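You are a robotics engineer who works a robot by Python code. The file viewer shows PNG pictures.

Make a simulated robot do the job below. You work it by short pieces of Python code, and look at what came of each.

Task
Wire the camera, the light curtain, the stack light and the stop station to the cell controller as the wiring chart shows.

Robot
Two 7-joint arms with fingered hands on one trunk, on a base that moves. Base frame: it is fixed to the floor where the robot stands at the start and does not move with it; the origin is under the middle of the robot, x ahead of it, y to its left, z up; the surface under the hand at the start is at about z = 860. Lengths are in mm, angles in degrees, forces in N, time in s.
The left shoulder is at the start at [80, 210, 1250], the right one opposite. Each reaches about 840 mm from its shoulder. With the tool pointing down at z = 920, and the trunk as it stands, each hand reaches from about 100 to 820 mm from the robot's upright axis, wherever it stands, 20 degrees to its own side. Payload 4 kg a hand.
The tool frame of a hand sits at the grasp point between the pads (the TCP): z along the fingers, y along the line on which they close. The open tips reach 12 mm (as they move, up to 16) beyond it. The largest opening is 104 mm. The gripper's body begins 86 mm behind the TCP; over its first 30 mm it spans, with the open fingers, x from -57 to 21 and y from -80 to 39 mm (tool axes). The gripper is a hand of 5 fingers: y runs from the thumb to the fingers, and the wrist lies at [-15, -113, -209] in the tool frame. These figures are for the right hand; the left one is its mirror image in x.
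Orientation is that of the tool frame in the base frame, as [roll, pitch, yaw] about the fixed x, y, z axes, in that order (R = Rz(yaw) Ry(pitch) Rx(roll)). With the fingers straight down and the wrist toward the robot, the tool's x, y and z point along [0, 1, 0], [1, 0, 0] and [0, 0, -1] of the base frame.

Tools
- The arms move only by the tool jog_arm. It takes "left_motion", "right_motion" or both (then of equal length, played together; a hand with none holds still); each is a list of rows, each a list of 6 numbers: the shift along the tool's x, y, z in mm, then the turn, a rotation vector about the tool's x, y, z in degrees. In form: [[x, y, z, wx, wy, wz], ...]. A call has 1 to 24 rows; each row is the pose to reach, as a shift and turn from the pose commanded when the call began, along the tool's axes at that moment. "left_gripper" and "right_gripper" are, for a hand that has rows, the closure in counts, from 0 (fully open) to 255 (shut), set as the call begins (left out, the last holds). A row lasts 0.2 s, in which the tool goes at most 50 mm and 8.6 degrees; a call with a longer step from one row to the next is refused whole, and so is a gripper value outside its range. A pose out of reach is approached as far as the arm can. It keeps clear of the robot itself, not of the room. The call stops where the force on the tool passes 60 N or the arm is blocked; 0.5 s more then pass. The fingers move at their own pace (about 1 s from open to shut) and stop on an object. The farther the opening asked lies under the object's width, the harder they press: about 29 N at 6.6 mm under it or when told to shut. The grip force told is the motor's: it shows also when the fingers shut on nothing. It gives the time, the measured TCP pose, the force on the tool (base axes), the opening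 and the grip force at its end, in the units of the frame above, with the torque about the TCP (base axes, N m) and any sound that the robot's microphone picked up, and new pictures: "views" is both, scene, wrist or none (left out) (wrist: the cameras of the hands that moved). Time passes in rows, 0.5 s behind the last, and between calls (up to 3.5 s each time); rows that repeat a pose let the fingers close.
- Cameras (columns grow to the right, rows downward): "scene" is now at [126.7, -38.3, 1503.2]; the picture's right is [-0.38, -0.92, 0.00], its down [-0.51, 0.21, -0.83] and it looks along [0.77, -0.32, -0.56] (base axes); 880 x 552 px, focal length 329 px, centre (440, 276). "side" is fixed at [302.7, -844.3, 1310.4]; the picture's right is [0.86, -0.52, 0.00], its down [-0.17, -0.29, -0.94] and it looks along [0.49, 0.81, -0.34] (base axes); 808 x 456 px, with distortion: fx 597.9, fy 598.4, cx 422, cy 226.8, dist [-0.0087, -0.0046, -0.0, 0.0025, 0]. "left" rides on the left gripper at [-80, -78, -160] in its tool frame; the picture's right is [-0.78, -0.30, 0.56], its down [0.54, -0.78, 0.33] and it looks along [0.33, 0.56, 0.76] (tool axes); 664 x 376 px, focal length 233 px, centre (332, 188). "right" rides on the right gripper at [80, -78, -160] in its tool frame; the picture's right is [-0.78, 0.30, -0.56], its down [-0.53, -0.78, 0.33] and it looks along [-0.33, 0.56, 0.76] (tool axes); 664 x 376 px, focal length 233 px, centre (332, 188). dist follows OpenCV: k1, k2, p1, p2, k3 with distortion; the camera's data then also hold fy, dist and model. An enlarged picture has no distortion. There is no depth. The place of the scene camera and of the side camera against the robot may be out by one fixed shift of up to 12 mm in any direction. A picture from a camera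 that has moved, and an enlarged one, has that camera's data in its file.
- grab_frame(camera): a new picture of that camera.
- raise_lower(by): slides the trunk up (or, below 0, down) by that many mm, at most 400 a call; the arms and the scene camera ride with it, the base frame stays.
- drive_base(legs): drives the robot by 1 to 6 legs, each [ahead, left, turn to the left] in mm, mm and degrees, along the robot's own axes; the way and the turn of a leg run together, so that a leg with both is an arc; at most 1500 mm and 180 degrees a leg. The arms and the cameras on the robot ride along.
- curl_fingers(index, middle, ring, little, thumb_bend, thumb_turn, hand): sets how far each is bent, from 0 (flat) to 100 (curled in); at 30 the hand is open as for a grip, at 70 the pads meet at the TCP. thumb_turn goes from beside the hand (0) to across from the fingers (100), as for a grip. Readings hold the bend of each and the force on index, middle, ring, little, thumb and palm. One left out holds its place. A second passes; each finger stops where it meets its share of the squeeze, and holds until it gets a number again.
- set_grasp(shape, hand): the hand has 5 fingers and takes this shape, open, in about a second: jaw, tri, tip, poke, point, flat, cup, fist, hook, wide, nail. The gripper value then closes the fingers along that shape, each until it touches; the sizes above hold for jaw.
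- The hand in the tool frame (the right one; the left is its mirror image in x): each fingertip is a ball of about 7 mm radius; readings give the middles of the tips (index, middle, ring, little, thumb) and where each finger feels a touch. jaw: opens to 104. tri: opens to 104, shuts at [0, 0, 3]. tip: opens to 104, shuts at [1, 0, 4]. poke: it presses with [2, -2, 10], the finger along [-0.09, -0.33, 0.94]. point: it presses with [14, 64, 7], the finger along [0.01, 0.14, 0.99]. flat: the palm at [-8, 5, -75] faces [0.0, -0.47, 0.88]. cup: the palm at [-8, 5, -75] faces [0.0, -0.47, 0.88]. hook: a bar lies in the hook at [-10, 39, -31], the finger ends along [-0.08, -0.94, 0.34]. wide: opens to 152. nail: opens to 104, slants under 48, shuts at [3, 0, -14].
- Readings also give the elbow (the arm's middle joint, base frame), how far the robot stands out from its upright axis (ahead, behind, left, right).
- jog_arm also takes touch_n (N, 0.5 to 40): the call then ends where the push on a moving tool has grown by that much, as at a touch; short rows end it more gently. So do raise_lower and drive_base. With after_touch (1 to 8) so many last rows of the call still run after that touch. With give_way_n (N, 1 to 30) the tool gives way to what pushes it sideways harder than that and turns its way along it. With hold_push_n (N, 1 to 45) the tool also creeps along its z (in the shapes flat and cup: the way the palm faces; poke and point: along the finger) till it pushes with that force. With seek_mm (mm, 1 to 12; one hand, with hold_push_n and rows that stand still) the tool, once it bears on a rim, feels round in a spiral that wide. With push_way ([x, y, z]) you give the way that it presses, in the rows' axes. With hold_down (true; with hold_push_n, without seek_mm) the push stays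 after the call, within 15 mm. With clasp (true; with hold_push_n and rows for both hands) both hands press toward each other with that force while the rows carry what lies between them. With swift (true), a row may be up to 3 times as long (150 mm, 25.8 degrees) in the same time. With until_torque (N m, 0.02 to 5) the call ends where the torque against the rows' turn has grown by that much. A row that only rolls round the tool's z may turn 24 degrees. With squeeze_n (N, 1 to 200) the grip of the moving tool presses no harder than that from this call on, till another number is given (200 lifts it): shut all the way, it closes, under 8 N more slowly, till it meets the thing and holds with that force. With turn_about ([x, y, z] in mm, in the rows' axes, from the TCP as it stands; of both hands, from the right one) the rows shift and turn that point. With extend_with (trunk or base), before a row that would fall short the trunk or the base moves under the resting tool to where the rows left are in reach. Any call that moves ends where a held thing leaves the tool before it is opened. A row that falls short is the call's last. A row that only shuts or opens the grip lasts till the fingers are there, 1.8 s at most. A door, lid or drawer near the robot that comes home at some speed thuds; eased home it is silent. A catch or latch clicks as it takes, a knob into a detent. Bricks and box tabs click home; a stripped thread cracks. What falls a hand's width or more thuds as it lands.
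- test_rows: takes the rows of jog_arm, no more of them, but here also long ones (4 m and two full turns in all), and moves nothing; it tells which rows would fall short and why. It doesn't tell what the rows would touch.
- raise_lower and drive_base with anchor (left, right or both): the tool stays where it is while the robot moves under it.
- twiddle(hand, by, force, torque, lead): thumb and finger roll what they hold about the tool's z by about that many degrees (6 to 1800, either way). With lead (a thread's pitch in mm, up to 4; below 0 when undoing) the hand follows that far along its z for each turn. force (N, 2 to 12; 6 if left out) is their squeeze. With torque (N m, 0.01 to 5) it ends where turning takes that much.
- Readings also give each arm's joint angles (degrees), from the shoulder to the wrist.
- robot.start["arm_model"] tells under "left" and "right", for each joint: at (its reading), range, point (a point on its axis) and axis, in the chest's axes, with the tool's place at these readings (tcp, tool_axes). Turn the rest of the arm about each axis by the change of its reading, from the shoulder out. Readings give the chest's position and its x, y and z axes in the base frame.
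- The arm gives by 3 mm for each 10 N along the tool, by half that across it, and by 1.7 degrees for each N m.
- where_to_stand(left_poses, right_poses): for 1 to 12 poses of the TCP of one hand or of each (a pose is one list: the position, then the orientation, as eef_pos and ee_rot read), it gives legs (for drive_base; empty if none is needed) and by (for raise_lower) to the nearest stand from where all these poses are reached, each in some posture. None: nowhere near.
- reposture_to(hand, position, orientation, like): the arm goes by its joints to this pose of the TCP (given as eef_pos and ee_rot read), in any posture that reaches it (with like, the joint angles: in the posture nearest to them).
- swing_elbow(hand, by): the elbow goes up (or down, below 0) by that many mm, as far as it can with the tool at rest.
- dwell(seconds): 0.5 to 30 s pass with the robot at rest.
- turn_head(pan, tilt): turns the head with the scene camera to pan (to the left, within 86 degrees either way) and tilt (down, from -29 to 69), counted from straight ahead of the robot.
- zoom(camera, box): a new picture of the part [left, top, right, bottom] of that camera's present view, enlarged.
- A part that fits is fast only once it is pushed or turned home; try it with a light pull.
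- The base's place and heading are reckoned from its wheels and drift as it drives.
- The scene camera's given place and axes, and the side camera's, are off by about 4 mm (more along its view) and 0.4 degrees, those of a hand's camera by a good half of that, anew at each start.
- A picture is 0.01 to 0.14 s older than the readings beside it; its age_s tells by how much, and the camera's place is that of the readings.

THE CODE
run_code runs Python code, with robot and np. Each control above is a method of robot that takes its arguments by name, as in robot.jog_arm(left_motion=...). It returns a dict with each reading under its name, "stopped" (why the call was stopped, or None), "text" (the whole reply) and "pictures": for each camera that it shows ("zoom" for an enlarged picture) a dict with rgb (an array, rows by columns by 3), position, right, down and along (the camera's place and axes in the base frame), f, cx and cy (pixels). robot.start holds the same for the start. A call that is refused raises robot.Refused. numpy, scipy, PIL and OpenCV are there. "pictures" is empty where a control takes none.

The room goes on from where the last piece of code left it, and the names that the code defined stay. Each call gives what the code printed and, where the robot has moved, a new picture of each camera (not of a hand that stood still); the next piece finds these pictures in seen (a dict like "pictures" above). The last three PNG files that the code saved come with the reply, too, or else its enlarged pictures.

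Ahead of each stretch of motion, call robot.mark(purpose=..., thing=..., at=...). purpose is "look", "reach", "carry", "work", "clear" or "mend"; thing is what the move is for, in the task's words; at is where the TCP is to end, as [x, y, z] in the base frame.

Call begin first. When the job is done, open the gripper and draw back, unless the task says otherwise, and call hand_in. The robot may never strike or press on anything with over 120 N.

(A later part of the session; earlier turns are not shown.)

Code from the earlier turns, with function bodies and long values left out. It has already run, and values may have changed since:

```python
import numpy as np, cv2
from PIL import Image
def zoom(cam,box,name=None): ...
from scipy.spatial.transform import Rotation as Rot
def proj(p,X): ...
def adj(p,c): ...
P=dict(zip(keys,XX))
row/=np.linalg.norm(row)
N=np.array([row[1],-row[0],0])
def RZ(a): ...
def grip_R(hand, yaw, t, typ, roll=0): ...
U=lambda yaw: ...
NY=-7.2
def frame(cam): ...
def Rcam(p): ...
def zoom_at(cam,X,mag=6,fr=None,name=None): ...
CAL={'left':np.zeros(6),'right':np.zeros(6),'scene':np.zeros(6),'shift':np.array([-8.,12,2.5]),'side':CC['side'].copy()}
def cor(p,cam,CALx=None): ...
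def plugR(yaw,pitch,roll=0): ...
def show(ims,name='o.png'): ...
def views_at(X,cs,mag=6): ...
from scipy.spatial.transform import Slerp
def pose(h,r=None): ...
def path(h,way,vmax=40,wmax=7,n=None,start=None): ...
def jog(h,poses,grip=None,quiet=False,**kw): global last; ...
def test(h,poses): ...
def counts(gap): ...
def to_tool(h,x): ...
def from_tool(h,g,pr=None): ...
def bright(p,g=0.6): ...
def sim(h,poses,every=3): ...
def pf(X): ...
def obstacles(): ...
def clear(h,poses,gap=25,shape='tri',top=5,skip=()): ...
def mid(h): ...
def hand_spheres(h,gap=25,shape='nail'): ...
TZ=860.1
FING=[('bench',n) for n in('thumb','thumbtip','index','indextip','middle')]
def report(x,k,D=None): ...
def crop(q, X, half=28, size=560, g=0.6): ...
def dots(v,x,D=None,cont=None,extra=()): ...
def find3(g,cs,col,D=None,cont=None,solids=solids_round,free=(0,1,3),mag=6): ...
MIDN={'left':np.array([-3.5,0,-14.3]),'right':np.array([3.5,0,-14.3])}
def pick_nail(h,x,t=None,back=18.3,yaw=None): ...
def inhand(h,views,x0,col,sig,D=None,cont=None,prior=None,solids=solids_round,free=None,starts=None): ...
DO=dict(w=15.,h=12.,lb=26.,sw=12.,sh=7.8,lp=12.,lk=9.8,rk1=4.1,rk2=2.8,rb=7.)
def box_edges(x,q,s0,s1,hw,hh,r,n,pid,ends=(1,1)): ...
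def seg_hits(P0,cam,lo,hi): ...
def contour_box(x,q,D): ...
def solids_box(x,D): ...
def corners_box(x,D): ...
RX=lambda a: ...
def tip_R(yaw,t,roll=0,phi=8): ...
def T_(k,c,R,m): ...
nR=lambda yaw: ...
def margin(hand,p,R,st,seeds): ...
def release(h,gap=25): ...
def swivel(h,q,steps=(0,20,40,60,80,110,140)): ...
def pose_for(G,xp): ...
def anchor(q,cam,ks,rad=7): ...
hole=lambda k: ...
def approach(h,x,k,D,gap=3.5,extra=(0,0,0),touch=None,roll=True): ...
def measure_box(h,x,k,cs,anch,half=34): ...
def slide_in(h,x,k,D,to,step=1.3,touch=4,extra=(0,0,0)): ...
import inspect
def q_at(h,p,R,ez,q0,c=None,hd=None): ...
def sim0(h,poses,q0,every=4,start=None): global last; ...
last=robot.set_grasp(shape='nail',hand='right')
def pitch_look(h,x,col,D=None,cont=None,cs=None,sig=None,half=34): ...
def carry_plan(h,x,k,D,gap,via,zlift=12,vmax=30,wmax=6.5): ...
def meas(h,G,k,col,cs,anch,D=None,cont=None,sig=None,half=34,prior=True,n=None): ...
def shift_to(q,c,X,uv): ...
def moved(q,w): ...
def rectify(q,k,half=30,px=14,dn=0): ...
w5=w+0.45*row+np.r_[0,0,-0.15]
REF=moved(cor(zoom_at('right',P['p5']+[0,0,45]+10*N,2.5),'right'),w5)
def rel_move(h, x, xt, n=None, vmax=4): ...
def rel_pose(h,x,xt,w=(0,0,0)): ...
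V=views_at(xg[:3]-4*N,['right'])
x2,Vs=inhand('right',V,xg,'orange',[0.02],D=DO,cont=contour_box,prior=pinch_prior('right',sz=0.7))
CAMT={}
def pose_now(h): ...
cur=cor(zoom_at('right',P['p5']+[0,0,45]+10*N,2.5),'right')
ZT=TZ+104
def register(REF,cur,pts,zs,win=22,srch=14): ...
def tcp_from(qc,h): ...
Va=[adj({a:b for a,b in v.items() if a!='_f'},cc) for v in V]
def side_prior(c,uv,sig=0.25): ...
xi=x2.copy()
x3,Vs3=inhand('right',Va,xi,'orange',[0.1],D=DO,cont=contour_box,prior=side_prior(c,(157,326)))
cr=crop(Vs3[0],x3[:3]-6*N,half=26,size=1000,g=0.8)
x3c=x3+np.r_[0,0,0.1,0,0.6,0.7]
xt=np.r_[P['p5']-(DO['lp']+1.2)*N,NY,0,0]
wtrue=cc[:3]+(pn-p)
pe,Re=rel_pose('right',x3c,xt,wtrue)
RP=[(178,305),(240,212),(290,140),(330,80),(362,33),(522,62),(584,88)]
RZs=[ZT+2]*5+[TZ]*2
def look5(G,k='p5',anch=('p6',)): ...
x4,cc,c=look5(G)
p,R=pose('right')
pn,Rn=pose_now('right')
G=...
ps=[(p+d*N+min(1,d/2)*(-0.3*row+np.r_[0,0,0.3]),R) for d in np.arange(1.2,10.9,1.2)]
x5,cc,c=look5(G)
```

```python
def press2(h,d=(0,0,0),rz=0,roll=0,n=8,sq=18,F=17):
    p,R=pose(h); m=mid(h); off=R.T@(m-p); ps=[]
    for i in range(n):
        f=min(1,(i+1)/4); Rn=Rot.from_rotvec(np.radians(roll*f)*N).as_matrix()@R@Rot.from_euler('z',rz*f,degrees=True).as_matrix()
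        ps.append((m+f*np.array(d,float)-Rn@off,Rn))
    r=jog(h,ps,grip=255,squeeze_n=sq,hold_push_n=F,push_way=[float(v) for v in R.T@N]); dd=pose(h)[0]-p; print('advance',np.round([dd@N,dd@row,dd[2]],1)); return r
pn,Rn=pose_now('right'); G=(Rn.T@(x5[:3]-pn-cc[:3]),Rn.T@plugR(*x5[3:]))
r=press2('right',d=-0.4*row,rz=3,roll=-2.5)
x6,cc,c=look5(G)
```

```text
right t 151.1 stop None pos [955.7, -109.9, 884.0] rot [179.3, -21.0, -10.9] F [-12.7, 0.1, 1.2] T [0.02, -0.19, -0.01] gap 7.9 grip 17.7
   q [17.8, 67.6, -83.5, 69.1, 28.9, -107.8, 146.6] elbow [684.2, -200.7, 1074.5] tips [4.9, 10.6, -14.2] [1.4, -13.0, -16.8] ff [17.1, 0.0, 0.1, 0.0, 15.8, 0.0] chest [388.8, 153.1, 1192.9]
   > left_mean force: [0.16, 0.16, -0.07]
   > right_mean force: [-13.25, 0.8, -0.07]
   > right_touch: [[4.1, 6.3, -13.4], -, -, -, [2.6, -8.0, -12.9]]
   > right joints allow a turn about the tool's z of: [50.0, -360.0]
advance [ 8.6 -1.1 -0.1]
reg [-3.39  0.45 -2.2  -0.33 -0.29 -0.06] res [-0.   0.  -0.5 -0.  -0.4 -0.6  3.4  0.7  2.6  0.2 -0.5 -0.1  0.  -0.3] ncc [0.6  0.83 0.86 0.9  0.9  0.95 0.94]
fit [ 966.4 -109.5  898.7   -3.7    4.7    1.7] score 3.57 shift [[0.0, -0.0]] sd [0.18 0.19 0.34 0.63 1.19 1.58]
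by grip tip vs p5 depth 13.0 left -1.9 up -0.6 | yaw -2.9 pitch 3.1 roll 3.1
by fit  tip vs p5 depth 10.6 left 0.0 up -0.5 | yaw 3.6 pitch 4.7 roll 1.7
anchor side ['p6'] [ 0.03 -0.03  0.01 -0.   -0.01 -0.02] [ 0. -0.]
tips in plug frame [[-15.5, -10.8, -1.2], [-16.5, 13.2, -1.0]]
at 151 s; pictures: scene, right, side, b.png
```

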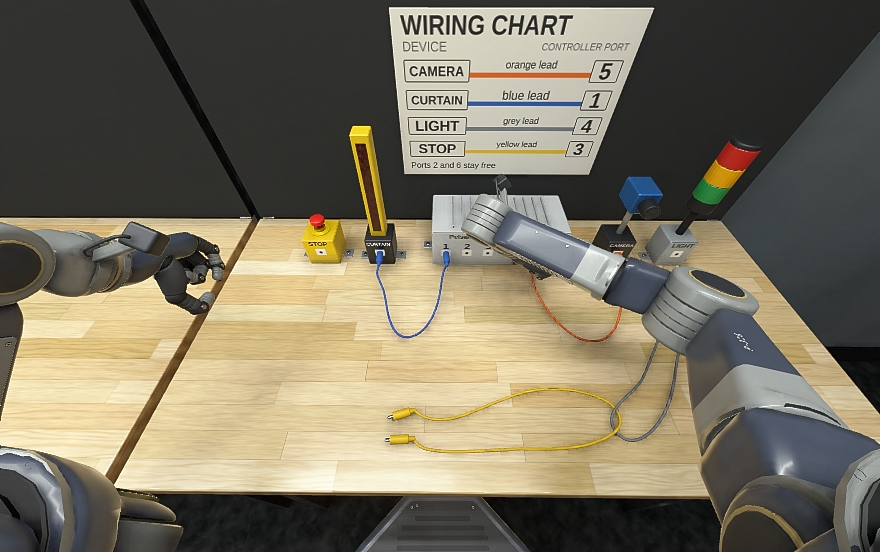

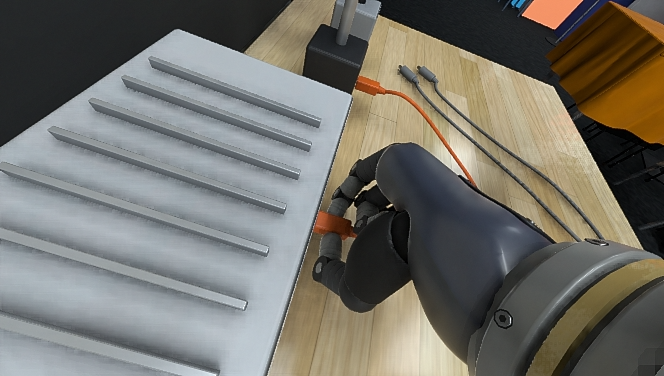

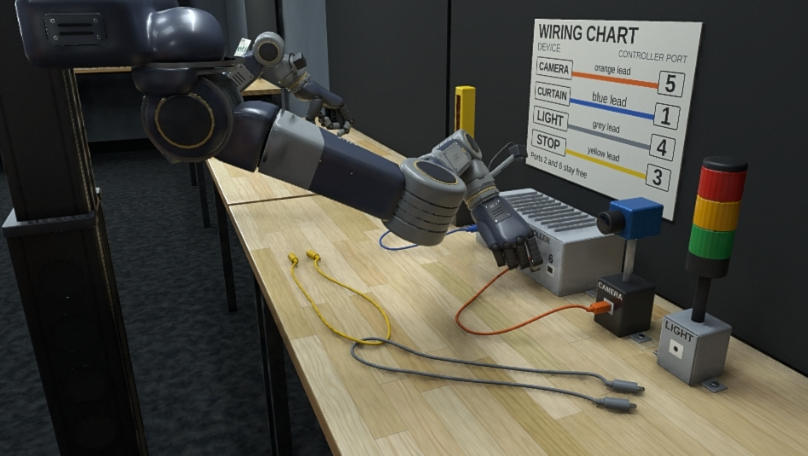

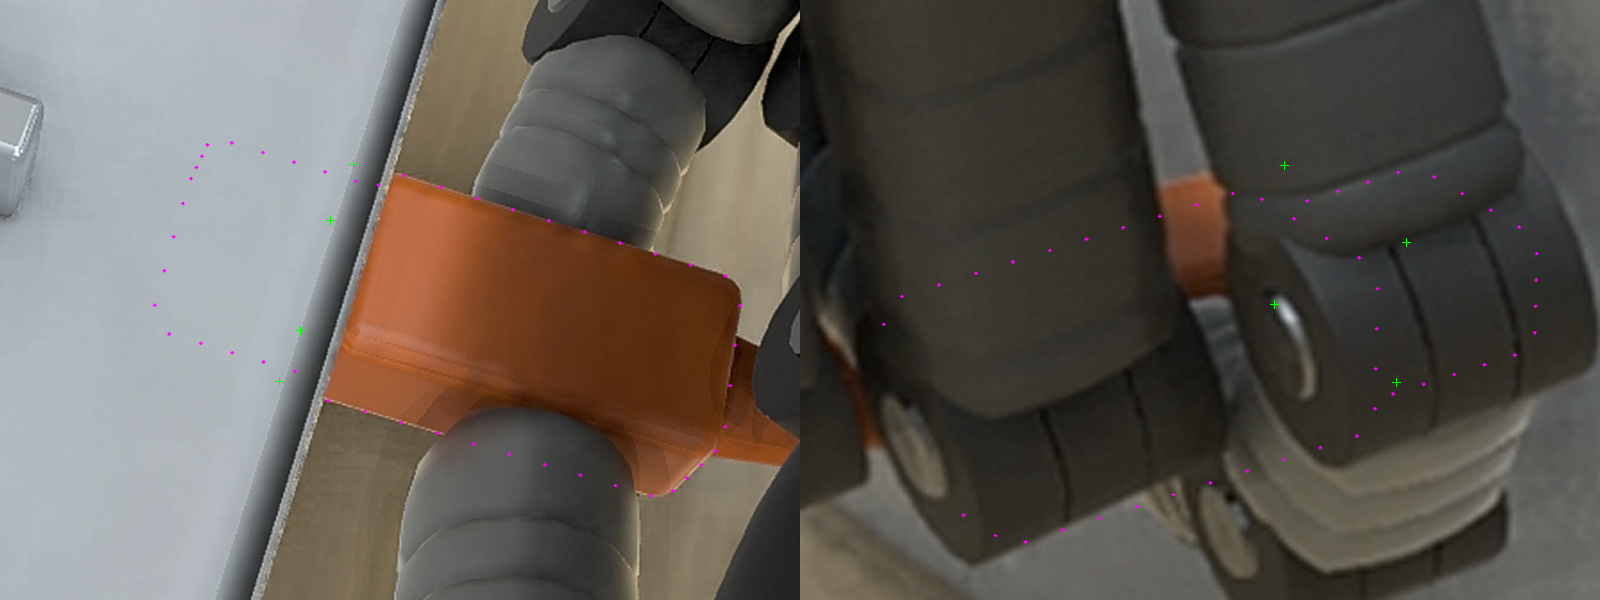

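```python
r=press2('right',d=2.0*row+np.r_[0,0,0.4],rz=3,n=6,sq=19,F=18)
```

```text
right t 152.5 stop None pos [958.8, -107.9, 884.8] rot [-179.5, -21.0, -14.3] F [-17.0, 1.2, -0.1] T [-0.01, -0.22, 0.04] gap 7.7 grip 18.2
   q [16.4, 67.6, -81.8, 66.5, 29.6, -108.3, 147.8] elbow [689.3, -193.3, 1076.9] tips [4.9, 10.6, -14.2] [1.4, -13.0, -16.8] ff [18.6, 0.0, 0.0, 0.0, 17.1, 0.0] chest [388.1, 150.6, 1193.0]
   > left_mean force: [-0.58, -0.07, -0.2]
   > right_mean force: [-17.15, 1.22, -0.18]
   > right_touch: [[3.1, 5.7, -14.0], -, -, -, [2.9, -8.1, -12.8]]
   > right joints allow a turn about the tool's z of: [50.0, -360.0]
   > heard: snap
advance [2.8 2.4 0.8]
at 153 s; pictures: scene, side
```

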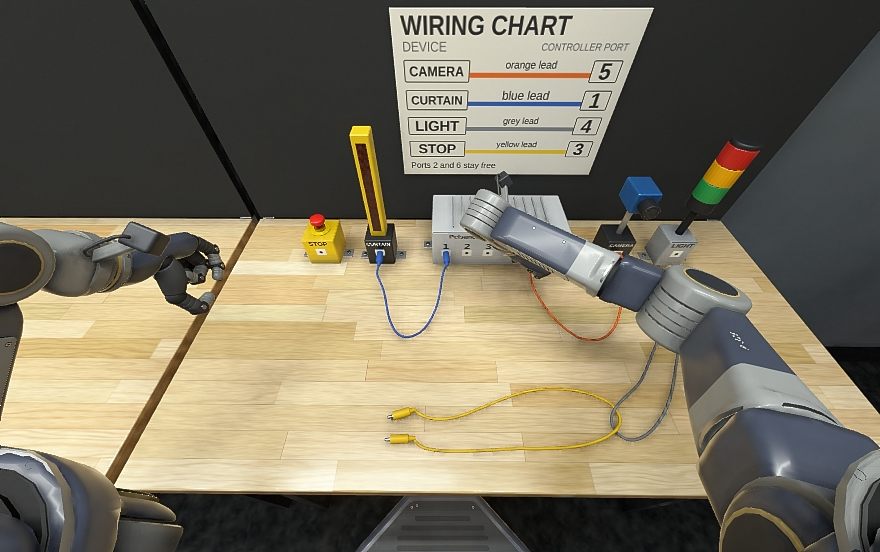

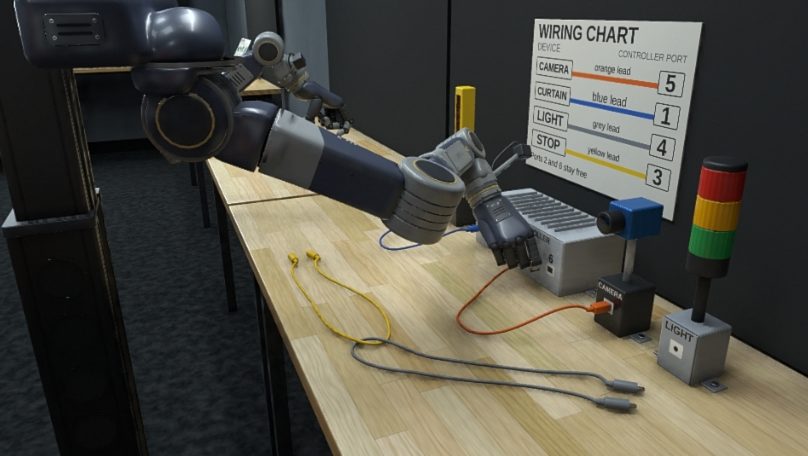

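```python
def tug2(h,d=(0,0,0),n=6,F=3):
    p,R=pose(h); r=jog(h,[(p+np.array(d,float)*min(1,(i+1)/3),R) for i in range(n)],hold_push_n=F,push_way=[float(v) for v in R.T@-N]); dd=pose(h)[0]-p; print('moved',np.round([dd@N,dd@row,dd[2]],1)); return r
robot.mark(purpose='work',thing='orange plug in port 5 (light pull)',at=[float(v) for v in pose('right')[0]-2*N])
r=tug2('right',-1.0*row)
fr=cor(frame('scene'),'scene')
gA0=np.r_[857,-429,866.8,-49,0]; gB0=np.r_[826,-456,866.8,-45,0]
xa,V=find3(gA0,['side','right'],'grey'); ima=np.array(Image.open('o.png'))
xb,V=find3(gB0,['side','right'],'grey'); imb=np.array(Image.open('o.png'))
Image.fromarray(np.vstack([ima,imb])).save('o.png')
```

```text
right t 153.9 stop None pos [953.1, -107.8, 884.0] rot [-179.6, -21.0, -13.8] F [5.4, -0.5, 0.1] T [-0.02, 0.09, 0.06] gap 7.0 grip 19.6
   q [17.7, 67.0, -81.9, 69.7, 28.9, -109.6, 148.4] elbow [683.4, -199.8, 1070.5] tips [4.1, 8.5, -13.9] [4.7, -14.1, -14.9] ff [17.1, 0.0, 0.0, 0.0, 18.1, 0.1] chest [393.4, 151.9, 1193.6]
   > left_mean force: [-0.02, 0.05, 0.12]
   > right_mean force: [5.75, -0.1, -0.69]
   > right_touch: [[2.3, 4.8, -14.8], -, -, -, [5.4, -9.0, -13.7]]
   > right joints allow a turn about the tool's z of: [40.0, -360.0]
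moved [-5.7 -0.6 -0.8]
side [ 860.1 -426.4  866.8  -42.7    0. ] 2.5
right [ 857.4 -433.5  866.8  -48.1    0. ] 3.5
side [ 823.5 -444.7  866.8  -37.9    0. ] 2.4
right [ 820.5 -451.9  866.8  -43.2    0. ] 4.0
at 154 s; pictures: scene, right, side, o.png
```

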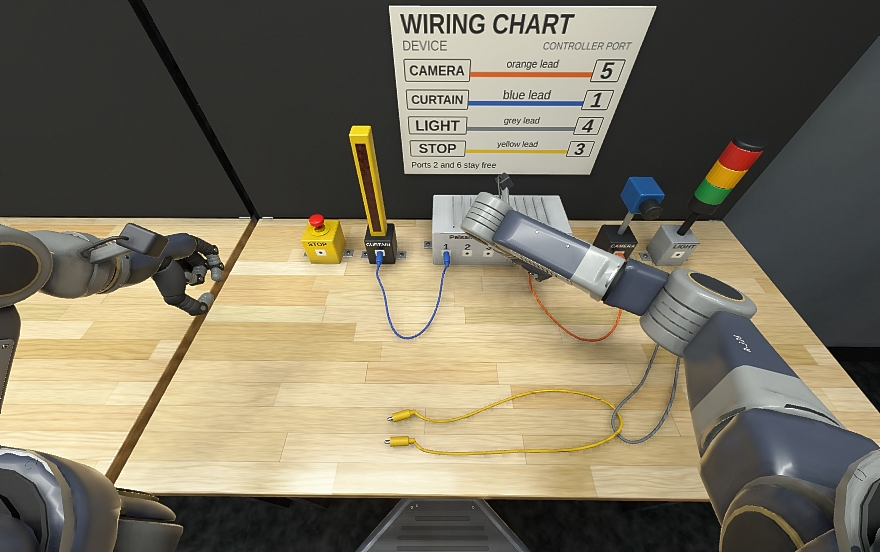

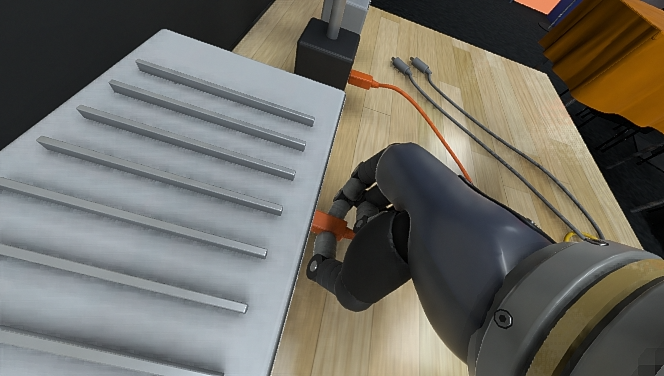

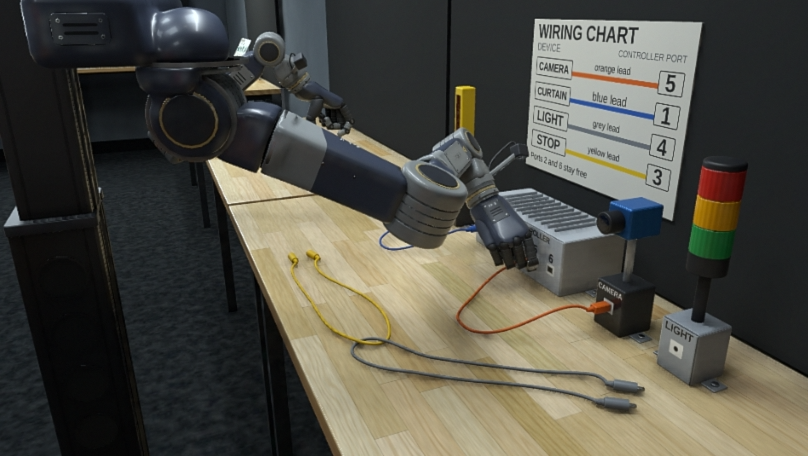

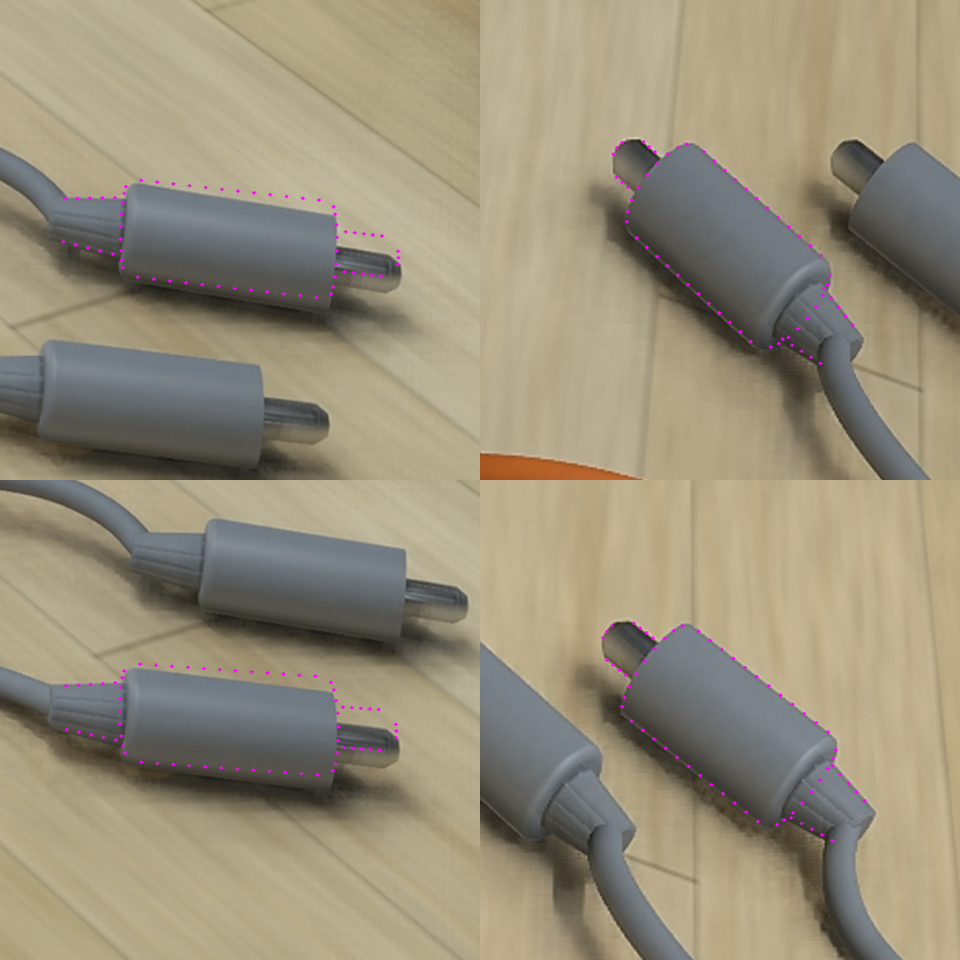

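```python
nm,C,rr=hand_spheres('right',22,'nail')
for n_,c_,r_ in zip(nm,C,rr):
    if c_[2]+r_>-30: print(n_,np.round(c_,1),r_)
def seg_d(X,a,b):
    t=np.clip((X-a)@(b-a)/((b-a)@(b-a)),0,1); return np.linalg.norm(X-(a+t[:,None]*(b-a)),axis=1)
def plug_clear(h,p,R,gap,xo,skip=()):
    nm,C,rr=hand_spheres(h,gap,'nail'); X=p+C@R.T; u=U(xo[3]); f=np.array(xo[:3])
    a=(X-f)@u; rad=np.linalg.norm(X-f-a[:,None]*u,axis=1)
    def cyl(a0,a1,r0): return np.hypot(np.maximum(0,np.maximum(a0-a,a-a1)),np.maximum(0,rad-r0))
    d=np.minimum(np.minimum(cyl(-27.7,0,6.7),cyl(0,9.1,2.6)),cyl(-37.5,-27.7,3.8))-rr
    best={}
    for n_,v in zip(nm,d):
        if n_ not in skip: best[n_]=min(best.get(n_,99),round(float(v),1))
    return sorted(best.items(),key=lambda kv:kv[1])[:3]
gA=np.r_[857.2,-431.5,866.8,-48.5,0]; gB=np.r_[821,-450,866.8,-44,0]
for t in (10,5):
  for dy in (0,12,24,-15):
    for gap,sh in((25,0),(20,0),(20,1.5)):
        pp,Rp,cp=pick_nail('right',gA,t=t,yaw=gA[3]+dy); pp=pp-sh*Rp[:,1]
        print(t,dy,gap,sh,plug_clear('right',pp,Rp,gap,gB),plug_clear('right',pp,Rp,gap,gA)[:2])
```

```text
middle [ -8.  28. -30.] 10.0
middle [ -8.   15.5 -29. ] 9.5
middle [ -8.   3. -28.] 9.0
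ring [-26.  27. -35.] 10.0
ring [-25.5  15.  -34.5] 9.5
ring [-25.   3. -34.] 9.0
thumb [  3.2 -39.6 -38. ] 12.5
thumb [  3.5 -40.  -22. ] 12.0
thumb [  3.5 -29.  -18.2] 9.75
thumbtip [  3.5 -18.  -14.5] 7.5
index [  6.8  39.5 -33. ] 9.5
index [  5.5  34.  -24. ] 9.0
index [  4.5  26.  -19. ] 8.0
indextip [  3.5  18.  -14. ] 7.0
10 0 25 0 [('index', -4.8), ('middle', 2.1), ('indextip', 6.7)] [('middle', -2.3), ('thumbtip', 5.3)]
10 0 20 0 [('index', -3.6), ('middle', 2.1), ('ring', 8.1)] [('middle', -2.3), ('thumbtip', 2.8)]
10 0 20 1.5 [('index', -2.7), ('middle', 3.1), ('ring', 9.2)] [('middle', -2.5), ('indextip', 1.8)]
10 12 25 0 [('index', -4.7), ('middle', 0.2), ('ring', 2.6)] [('middle', -2.0), ('thumbtip', 4.9)]
10 12 20 0 [('index', -3.5), ('middle', 0.2), ('ring', 2.6)] [('middle', -2.0), ('thumbtip', 2.4)]
10 12 20 1.5 [('index', -2.5), ('middle', 1.2), ('ring', 3.4)] [('middle', -2.3), ('indextip', 1.5)]
10 24 25 0 [('ring', -1.0), ('middle', -0.6), ('index', -0.3)] [('middle', -1.3), ('thumbtip', 3.6)]
10 24 20 0 [('ring', -1.0), ('middle', -0.6), ('index', 0.1)] [('middle', -1.3), ('thumbtip', 1.3)]
10 24 20 1.5 [('ring', -0.7), ('middle', 0.2), ('index', 0.5)] [('middle', -1.8), ('indextip', 0.4)]
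10 -15 25 0 [('index', -3.9), ('middle', 5.9), ('indextip', 7.8)] [('middle', -2.3), ('thumbtip', 4.6)]
10 -15 20 0 [('index', -2.5), ('middle', 5.9), ('indextip', 10.1)] [('middle', -2.3), ('thumbtip', 2.2)]
10 -15 20 1.5 [('index', -1.6), ('middle', 7.1), ('indextip', 11.6)] [('middle', -2.5), ('indextip', 1.3)]
5 0 25 0 [('index', -4.9), ('middle', 2.9), ('indextip', 6.8)] [('middle', -1.9), ('thumbtip', 5.3)]
5 0 20 0 [('index', -3.7), ('middle', 2.9), ('indextip', 9.2)] [('middle', -1.9), ('thumbtip', 2.8)]
5 0 20 1.5 [('index', -2.8), ('middle', 3.9), ('indextip', 10.7)] [('middle', -2.1), ('indextip', 1.8)]
5 12 25 0 [('index', -4.7), ('middle', 1.3), ('ring', 4.3)] [('middle', -1.5), ('thumbtip', 4.9)]
5 12 20 0 [('index', -3.4), ('middle', 1.3), ('ring', 4.3)] [('middle', -1.5), ('thumbtip', 2.4)]
5 12 20 1.5 [('index', -2.5), ('middle', 2.2), ('ring', 5.0)] [('middle', -1.9), ('indextip', 1.5)]
5 24 25 0 [('index', 0.4), ('middle', 0.6), ('ring', 1.8)] [('middle', -0.7), ('thumbtip', 3.6)]
5 24 20 0 [('middle', 0.6), ('index', 0.8), ('ring', 1.8)] [('middle', -0.7), ('thumbtip', 1.3)]
5 24 20 1.5 [('index', 1.1), ('middle', 1.4), ('ring', 2.2)] [('middle', -1.3), ('indextip', 0.5)]
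5 -15 25 0 [('index', -4.2), ('middle', 6.3), ('indextip', 7.8)] [('middle', -2.0), ('thumbtip', 4.6)]
5 -15 20 0 [('index', -2.8), ('middle', 6.3), ('indextip', 10.2)] [('middle', -2.0), ('thumbtip', 2.2)]
5 -15 20 1.5 [('index', -1.8), ('middle', 7.4), ('indextip', 11.6)] [('middle', -2.1), ('indextip', 1.3)]
at 154 s; pictures: none, as the robot has not moved
```

```python
nm,C,rr=hand_spheres('right',22,'nail')
print([(n_,np.round(c_).tolist(),r_) for n_,c_,r_ in zip(nm,C,rr) if n_ not in('thumb','index','middle','ring','little')])
for name,g in(('gA',gA),('gB',gB)):
  for t in (10,15,20):
    for roll in (0,):
        pp,Rp,cp=pick_nail('right',g,t=t); print(name,t,np.round(pf(np.array([pp+Rp@[80,-78,-160]]))[0]),end=' '); clear('right',[(pp,Rp),(pp+[0,0,25],Rp)],22,'nail',skip=FING,top=3)
for k in('p4','light'):
  for t in (10,18,25):
    for roll in (0,15,30,-15):
        R=grip_R('right',NY,t,'I',roll); pe=P[k]-18.3*N-R@MIDN['right']; print(k,t,roll,end=' '); clear('right',[(pe,R),(pe-20*N,R)],14,'nail',skip=FING,top=3)
print((P['cam']-P['p3'])@row,(P['light']-P['p3'])@row)
```

```text
[('camera', [85.0, -86.0, -171.0], np.float64(31.0)), ('bracket', [50.0, -86.0, -171.0], np.float64(12.0)), ('wrist', [-15.0, -113.0, -209.0], np.float64(62.0)), ('flange', [-15.0, -72.0, -155.0], np.float64(44.0)), ('palm', [-17.0, -42.0, -125.0], np.float64(36.0)), ('palm', [7.0, 22.0, -84.0], np.float64(17.0)), ('palm', [-16.0, 22.0, -84.0], np.float64(17.0)), ('palm', [-41.0, 22.0, -84.0], np.float64(17.0)), ('palm', [0.0, -10.0, -103.0], np.float64(23.0)), ('palm', [-35.0, -10.0, -103.0], np.float64(23.0)), ('middletip', [-9.0, -3.0, -48.0], np.float64(7.0)), ('ringtip', [-25.0, -5.0, -56.0], np.float64(7.0)), ('littletip', [-36.0, -7.0, -62.0], np.float64(7.0)), ('thumbtip',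 [4.0, -18.0, -14.0], np.float64(7.5)), ('indextip', [4.0, 18.0, -14.0], np.float64(7.0))]
gA 10 [   6. -388.  163.] clear: [(-36.1, 0, 'camhead', 'wrist'), (-27.1, 1, 'tower', 'camera'), (8.1, 1, 'camhead', 'flange')]
gA 15 [  -4. -379.  167.] clear: [(-23.9, 0, 'camhead', 'wrist'), (-17.0, 1, 'tower', 'camera'), (13.2, 1, 'camhead', 'flange')]
gA 20 [ -15. -370.  170.] clear: [(-12.0, 0, 'camhead', 'wrist'), (-3.4, 1, 'tower', 'camera'), (6.1, 0, 'bench', 'ring')]
gB 10 [ -31. -405.  163.] clear: [(-2.4, 1, 'tower', 'camera'), (8.4, 0, 'camhead', 'wrist'), (25.1, 0, 'lpole', 'camera')]
gB 15 [ -42. -397.  167.] clear: [(9.5, 0, 'tower', 'camera'), (20.8, 0, 'camhead', 'wrist'), (37.9, 0, 'lpole', 'camera')]
gB 20 [ -53. -389.  170.] clear: [(6.1, 0, 'bench', 'ring'), (22.0, 1, 'tower', 'camera'), (33.4, 0, 'camhead', 'wrist')]
p4 10 0 clear: [(7.7, 0, 'ctrl', 'thumb'), (8.0, 0, 'ctrl', 'index'), (74.3, 0, 'wall', 'camera')]
p4 10 15 clear: [(7.7, 0, 'ctrl', 'thumb'), (8.0, 0, 'ctrl', 'index'), (10.0, 0, 'ctrl', 'palm')]
p4 10 30 clear: [(7.7, 0, 'ctrl', 'thumb'), (8.0, 0, 'ctrl', 'index'), (10.0, 0, 'ctrl', 'palm')]
p4 10 -15 clear: [(7.7, 0, 'ctrl', 'thumb'), (8.0, 0, 'ctrl', 'index'), (45.9, 1, 'bench', 'ring')]
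p4 18 0 clear: [(8.7, 0, 'ctrl', 'thumb'), (10.4, 0, 'ctrl', 'index'), (10.9, 0, 'ctrl', 'thumbtip')]
p4 18 15 clear: [(8.7, 0, 'ctrl', 'thumb'), (10.4, 0, 'ctrl', 'index'), (10.9, 0, 'ctrl', 'thumbtip')]
p4 18 30 clear: [(8.7, 0, 'ctrl', 'thumb'), (10.4, 0, 'ctrl', 'index'), (10.9, 0, 'ctrl', 'thumbtip')]
p4 18 -15 clear: [(8.7, 0, 'ctrl', 'thumb'), (10.4, 0, 'ctrl', 'index'), (10.9, 0, 'ctrl', 'thumbtip')]
p4 25 0 clear: [(9.6, 0, 'ctrl', 'thumb'), (10.9, 0, 'ctrl', 'thumbtip'), (11.2, 0, 'ctrl', 'indextip')]
p4 25 15 clear: [(9.6, 0, 'ctrl', 'thumb'), (10.9, 0, 'ctrl', 'thumbtip'), (11.2, 0, 'ctrl', 'indextip')]
p4 25 30 clear: [(9.6, 0, 'ctrl', 'thumb'), (10.9, 0, 'ctrl', 'thumbtip'), (11.2, 0, 'ctrl', 'indextip')]
p4 25 -15 clear: [(9.6, 0, 'ctrl', 'thumb'), (10.9, 0, 'ctrl', 'thumbtip'), (11.2, 0, 'ctrl', 'indextip')]
light 10 0 clear: [(-9.2, 0, 'camhead', 'camera'), (-5.8, 0, 'camhead', 'wrist'), (7.8, 0, 'camhead', 'flange')]
light 10 15 clear: [(-16.5, 1, 'tower', 'camera'), (4.7, 0, 'tower', 'bracket'), (7.9, 0, 'light', 'thumb')]
light 10 30 clear: [(-31.0, 0, 'tower', 'camera'), (-7.2, 0, 'tower', 'bracket'), (7.7, 0, 'light', 'thumb')]
light 10 -15 clear: [(-31.0, 0, 'camhead', 'camera'), (-13.5, 0, 'camhead', 'wrist'), (-12.0, 0, 'camhead', 'bracket')]
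light 18 0 clear: [(-6.3, 1, 'camhead', 'camera'), (8.4, 0, 'camhead', 'bracket'), (9.6, 0, 'light', 'thumb')]
light 18 15 clear: [(-18.0, 0, 'tower', 'camera'), (8.9, 0, 'light', 'thumb'), (10.5, 0, 'light', 'index')]
light 18 30 clear: [(-31.0, 0, 'tower', 'camera'), (8.7, 0, 'light', 'thumb'), (10.5, 0, 'light', 'index')]
light 18 -15 clear: [(-31.0, 0, 'camhead', 'camera'), (-11.5, 0, 'camhead', 'bracket'), (6.9, 0, 'campole', 'camera')]
light 25 0 clear: [(-5.0, 0, 'camhead', 'camera'), (10.3, 0, 'light', 'thumb'), (10.9, 0, 'light', 'thumbtip')]
light 25 15 clear: [(-11.0, 0, 'tower', 'camera'), (9.8, 0, 'light', 'thumb'), (10.9, 0, 'light', 'thumbtip')]
light 25 30 clear: [(-15.3, 0, 'tower', 'camera'), (9.6, 0, 'light', 'thumb'), (10.9, 0, 'light', 'thumbtip')]
light 25 -15 clear: [(-31.0, 0, 'camhead', 'camera'), (8.4, 0, 'camhead', 'bracket'), (10.3, 0, 'light', 'thumb')]
-282.96480036123353 -413.0164756527172
at 154 s; pictures: none, as the robot has not moved
```

```python
for dy in (16,20,24,28,32):
  for t in (5,8,11,14):
    pp,Rp,cp=pick_nail('right',gA,t=t,yaw=gA[3]+dy)
    print(dy,t,plug_clear('right',pp,Rp,24,gB),end=' '); clear('right',[(pp,Rp),(pp+[0,0,22],Rp)],24,'nail',skip=FING,top=2)
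# overlay the obstacle boxes and the hand's spheres on the side view
def unpf(X): X=np.array(X,float); return np.r_[P['p3'][:2],TZ]+X[...,:1]*N+X[...,1:2]*row+X[...,2:]*np.r_[0,0,1.]
print(pf(unpf(np.array([[10,20,30.]]))))
qs=cor(zoom('side',[420,100,808,420]),'side'); im=np.ascontiguousarray(bright(qs,0.7)['rgb'])
for k in('camhead','tower'):
    lo,hi=obstacles()[k]; cs=np.array([[a,b,c] for a in(lo[0],hi[0]) for b in(lo[1],hi[1]) for c in(lo[2],hi[2])]); uv=proj(qs,unpf(cs))
    for i in range(8):
        for j in(1,2,4):
            if not i&j: cv2.line(im,tuple(int(v) for v in uv[i]),tuple(int(v) for v in uv[i|j]),(0,255,0),1)
p,R=pose('right'); nm,C,rr=hand_spheres('right',8,'nail')
for n_,c_,r_ in zip(nm,p+C@R.T,rr):
    u=proj(qs,c_); cv2.circle(im,(int(u[0]),int(u[1])),int(r_*qs['f']/((c_-qs['position'])@qs['along'])),(255,0,255),1)
Image.fromarray(im).resize((im.shape[1]*2,im.shape[0]*2),Image.LANCZOS).save('a.png')
```

```text
16 5 [('index', -3.4), ('middle', 1.0), ('ring', 3.0)] clear: [(-16.9, 0, 'camhead', 'wrist'), (-7.8, 1, 'tower', 'camera')]
16 8 [('index', -3.6), ('middle', 0.3), ('ring', 1.7)] clear: [(-7.8, 0, 'camhead', 'wrist'), (-4.1, 1, 'tower', 'camera')]
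16 11 [('index', -3.9), ('middle', -0.4), ('ring', 0.4)] clear: [(0.2, 0, 'tower', 'camera'), (1.1, 0, 'camhead', 'wrist')]
16 14 [('index', -4.1), ('middle', -1.1), ('ring', -0.7)] clear: [(6.2, 0, 'tower', 'camera'), (9.9, 0, 'camhead', 'wrist')]
20 5 [('index', -1.6), ('middle', 0.7), ('ring', 2.2)] clear: [(-8.7, 0, 'camhead', 'wrist'), (-1.1, 1, 'tower', 'camera')]
20 8 [('index', -2.0), ('middle', 0.1), ('ring', 0.6)] clear: [(0.7, 0, 'camhead', 'wrist'), (2.1, 1, 'tower', 'camera')]
20 11 [('index', -2.3), ('ring', -1.0), ('middle', -0.7)] clear: [(6.6, 0, 'tower', 'camera'), (9.9, 0, 'camhead', 'wrist')]
20 14 [('index', -2.7), ('ring', -2.4), ('middle', -1.4)] clear: [(10.7, 1, 'camhead', 'camera'), (12.6, 1, 'tower', 'camera')]
24 5 [('index', 0.5), ('middle', 0.6), ('ring', 1.8)] clear: [(-0.4, 0, 'camhead', 'wrist'), (5.3, 0, 'tower', 'camera')]
24 8 [('middle', -0.1), ('ring', 0.1), ('index', 0.1)] clear: [(8.4, 1, 'tower', 'camera'), (9.2, 0, 'camhead', 'wrist')]
24 11 [('ring', -1.6), ('middle', -0.9), ('index', -0.4)] clear: [(8.6, 0, 'camhead', 'camera'), (13.0, 0, 'tower', 'camera')]
24 14 [('ring', -3.4), ('middle', -1.6), ('index', -0.8)] clear: [(6.0, 1, 'camhead', 'camera'), (18.9, 1, 'tower', 'camera')]
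28 5 [('middle', 0.5), ('index', 1.3), ('ring', 1.5)] clear: [(7.6, 0, 'camhead', 'camera'), (7.8, 0, 'camhead', 'wrist')]
28 8 [('middle', -0.2), ('ring', -0.1), ('index', 1.2)] clear: [(5.7, 1, 'camhead', 'camera'), (14.8, 1, 'tower', 'camera')]
28 11 [('ring', -1.9), ('middle', -1.0), ('index', 1.0)] clear: [(3.7, 1, 'camhead', 'camera'), (19.4, 0, 'tower', 'camera')]
28 14 [('ring', -3.6), ('middle', -1.8), ('index', 0.9)] clear: [(1.7, 1, 'camhead', 'camera'), (25.1, 0, 'tower', 'camera')]
32 5 [('middle', 0.6), ('ring', 1.4), ('index', 2.4)] clear: [(1.8, 0, 'camhead', 'camera'), (16.1, 0, 'camhead', 'wrist')]
32 8 [('ring', -0.3), ('middle', -0.2), ('index', 2.2)] clear: [(0.5, 1, 'camhead', 'camera'), (21.2, 1, 'tower', 'camera')]
32 11 [('ring', -2.0), ('middle', -1.0), ('index', 1.9)] clear: [(-0.9, 1, 'camhead', 'camera'), (25.7, 0, 'tower', 'camera')]
32 14 [('ring', -3.7), ('middle', -1.8), ('index', 1.7)] clear: [(-1.6, 0, 'camhead', 'camera'), (31.3, 0, 'tower', 'camera')]
[[10. 20. 30.]]
at 154 s; pictures: a.png
```

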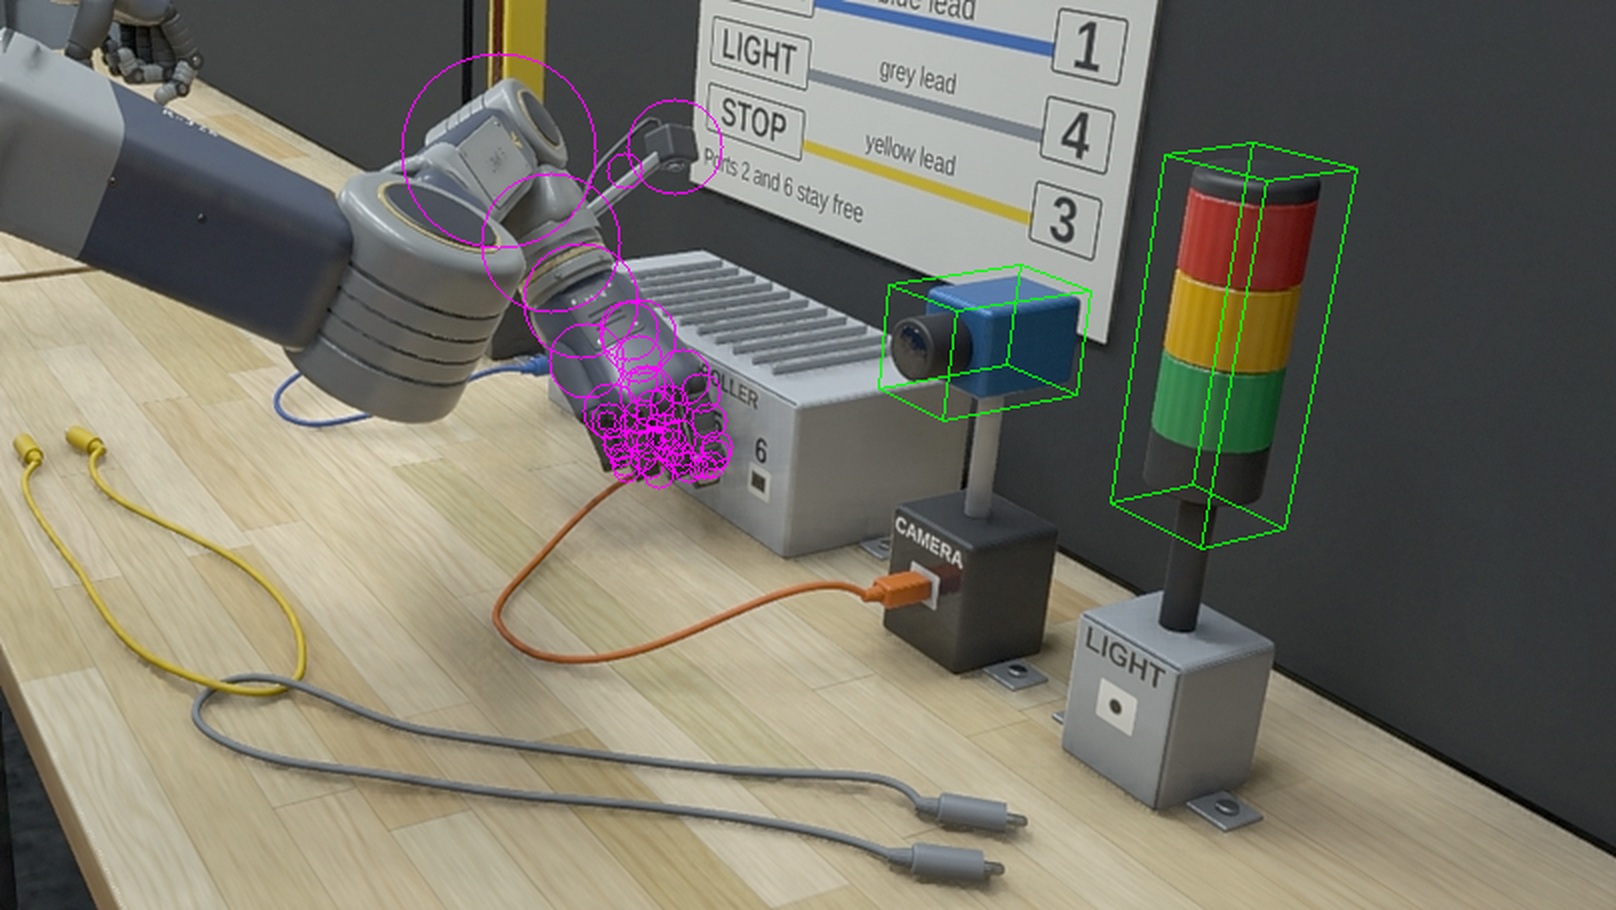

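```python
pp,Rp,cp=pick_nail('right',gA,t=8.5,yaw=gA[3]+24,back=17.5)
p,R=pose('right'); sl=Slerp([0,1],Rot.from_matrix([R,Rp]))
rel=[(p+1.2*N,R)]*2+[(p+[0,0,5]+0.5*N,R),(p+[0,0,14]-4*N,R),(p+[0,0,25]-14*N,R)]
def at(d,l,z): return unpf([d,l,z-TZ])
print(np.round(pf(np.array([p,pp]))))
way=[(at(-60,-110,925),sl(0.2).as_matrix()),(at(-125,-230,925),sl(0.6).as_matrix()),(at(-125,-370,915),sl(0.95).as_matrix()),(pp-14*U(gA[3]+24)+[0,0,34],Rp),(pp+[0,0,20],Rp)]
ps=rel+path('right',way,vmax=36,wmax=6,start=rel[-1]); print(len(ps))
clear('right',ps[4:],24,'nail',skip=FING,top=6); sim('right',ps,4); test('right',ps)
```

```text
[[ -16.  -93.   24.]
 [ -84. -414.   -8.]]
19
clear: [(6.1, 12, 'camhead', 'camera'), (8.4, 14, 'tower', 'camera'), (12.0, 14, 'camhead', 'wrist'), (17.8, 0, 'ctrl', 'thumb'), (22.0, 0, 'ctrl', 'thumbtip'), (22.7, 14, 'camhead', 'bracket')]
0 [  17.   67.  -82.   68.   29. -109.  148.] err 0.0 elbow [ 687. -196. 1074.] wrist [ 894.   22. 1075.]
4 [  19.   68.  -81.   74.   30. -114.  148.] err 0.0 elbow [ 685. -205. 1080.] wrist [ 879.   24. 1100.]
8 [  34.   77.  -93.   91.   49. -115.  157.] err 4.1 elbow [ 653. -272. 1129.] wrist [ 829.  -29. 1123.]
12 [  56.   81.  -96.   94.   50. -109.  145.] err 0.0 elbow [ 565. -337. 1150.] wrist [ 805. -158. 1126.]
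16 [ 60.  81. -99.  73.  49. -94. 127.] err 0.0 elbow [ 543. -346. 1150.] wrist [ 832. -286. 1096.]
18 [ 57.  79. -99.  66.  48. -91. 126.] err 0.0 elbow [ 559. -338. 1141.] wrist [ 850. -296. 1077.]
every row is in reach
right fingertips at the last pose, as now bent (base frame): [[838.0, -426.0, 886.0], [826.0, -408.0, 929.0], [811.0, -399.0, 932.0], [800.0, -392.0, 936.0], [849.0, -405.0, 888.0]]
at 154 s; pictures: scene, side
```

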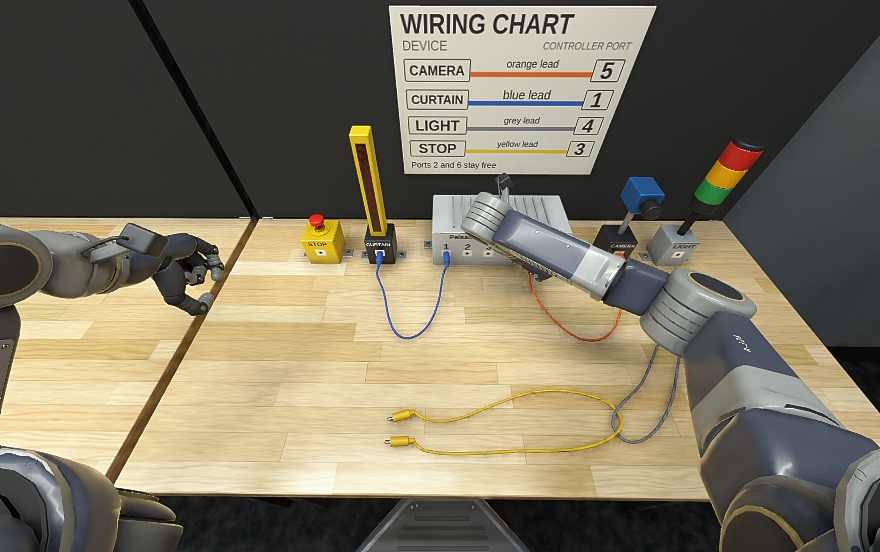

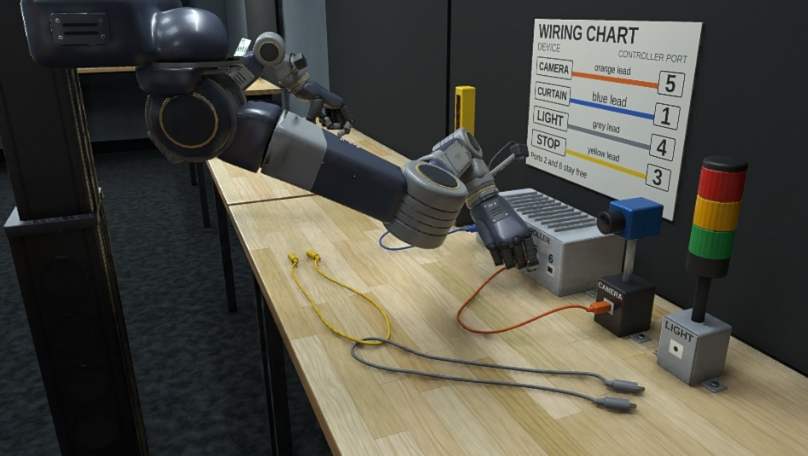

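```python
robot.mark(purpose='clear',thing='orange plug in port 5',at=[float(v) for v in rel[-1][0]])
jog('right',rel,grip=counts(24),quiet=True)
way=[(at(-70,-115,922),sl(0.0).as_matrix()),(at(-132,-235,922),sl(0.35).as_matrix()),(at(-132,-372,912),sl(0.9).as_matrix()),(pp-14*U(gA[3]+24)+[0,0,32],Rp),(pp+[0,0,20],Rp)]
ps=path('right',way,vmax=36,wmax=6); clear('right',ps,24,'nail',skip=FING,top=4)
robot.mark(purpose='reach',thing='grey plug (inner one)',at=[float(v) for v in pp])
jog('right',ps)
xa,V=find3(gA,['right','side'],'grey'); ima=np.array(Image.open('o.png'))
xb,V2=find3(gB,['right','side'],'grey'); imb=np.array(Image.open('o.png'))
Image.fromarray(np.vstack([ima,imb])).save('o.png')
print(np.round(mid('right'),1),cp,np.round(pose_now('right')[0],1))
```

```text
clear: [(5.0, 11, 'camhead', 'camera'), (8.4, 13, 'tower', 'camera'), (12.0, 13, 'camhead', 'wrist'), (22.7, 13, 'camhead', 'bracket')]
right t 159.3 stop None pos [844.0, -418.2, 874.8] rot [179.5, -8.7, -24.3] F [-0.8, -0.6, 0.9] T [0.01, 0.0, -0.03] gap 24.1 grip 0.0
   q [57.0, 79.3, -98.2, 67.5, 47.0, -91.9, 125.7] elbow [554.5, -339.5, 1137.5] tips [1.2, 19.3, -14.1] [2.0, -19.9, -14.7] ff [0.0, 0.1, 0.0, 0.0, 0.0, 0.1] chest [391.2, 149.9, 1189.9]
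   > right joints allow a turn about the tool's z of: [70.0, -90.0]
right [ 851.  -425.8  866.8  -65.     0. ] 1.8
side [ 855.5 -419.9  866.8  -54.7    0. ] 1.7
right [ 811.6 -441.   866.8   17.2    0. ] 1.8
side [ 823.4 -444.9  866.8  -38.1    0. ] 2.2
[ 843.6 -417.6  889.3] [ 845.60414916 -418.39327489  866.8       ] [ 843.8 -418.4  873.2]
at 159 s; pictures: scene, right, side, o.png
```

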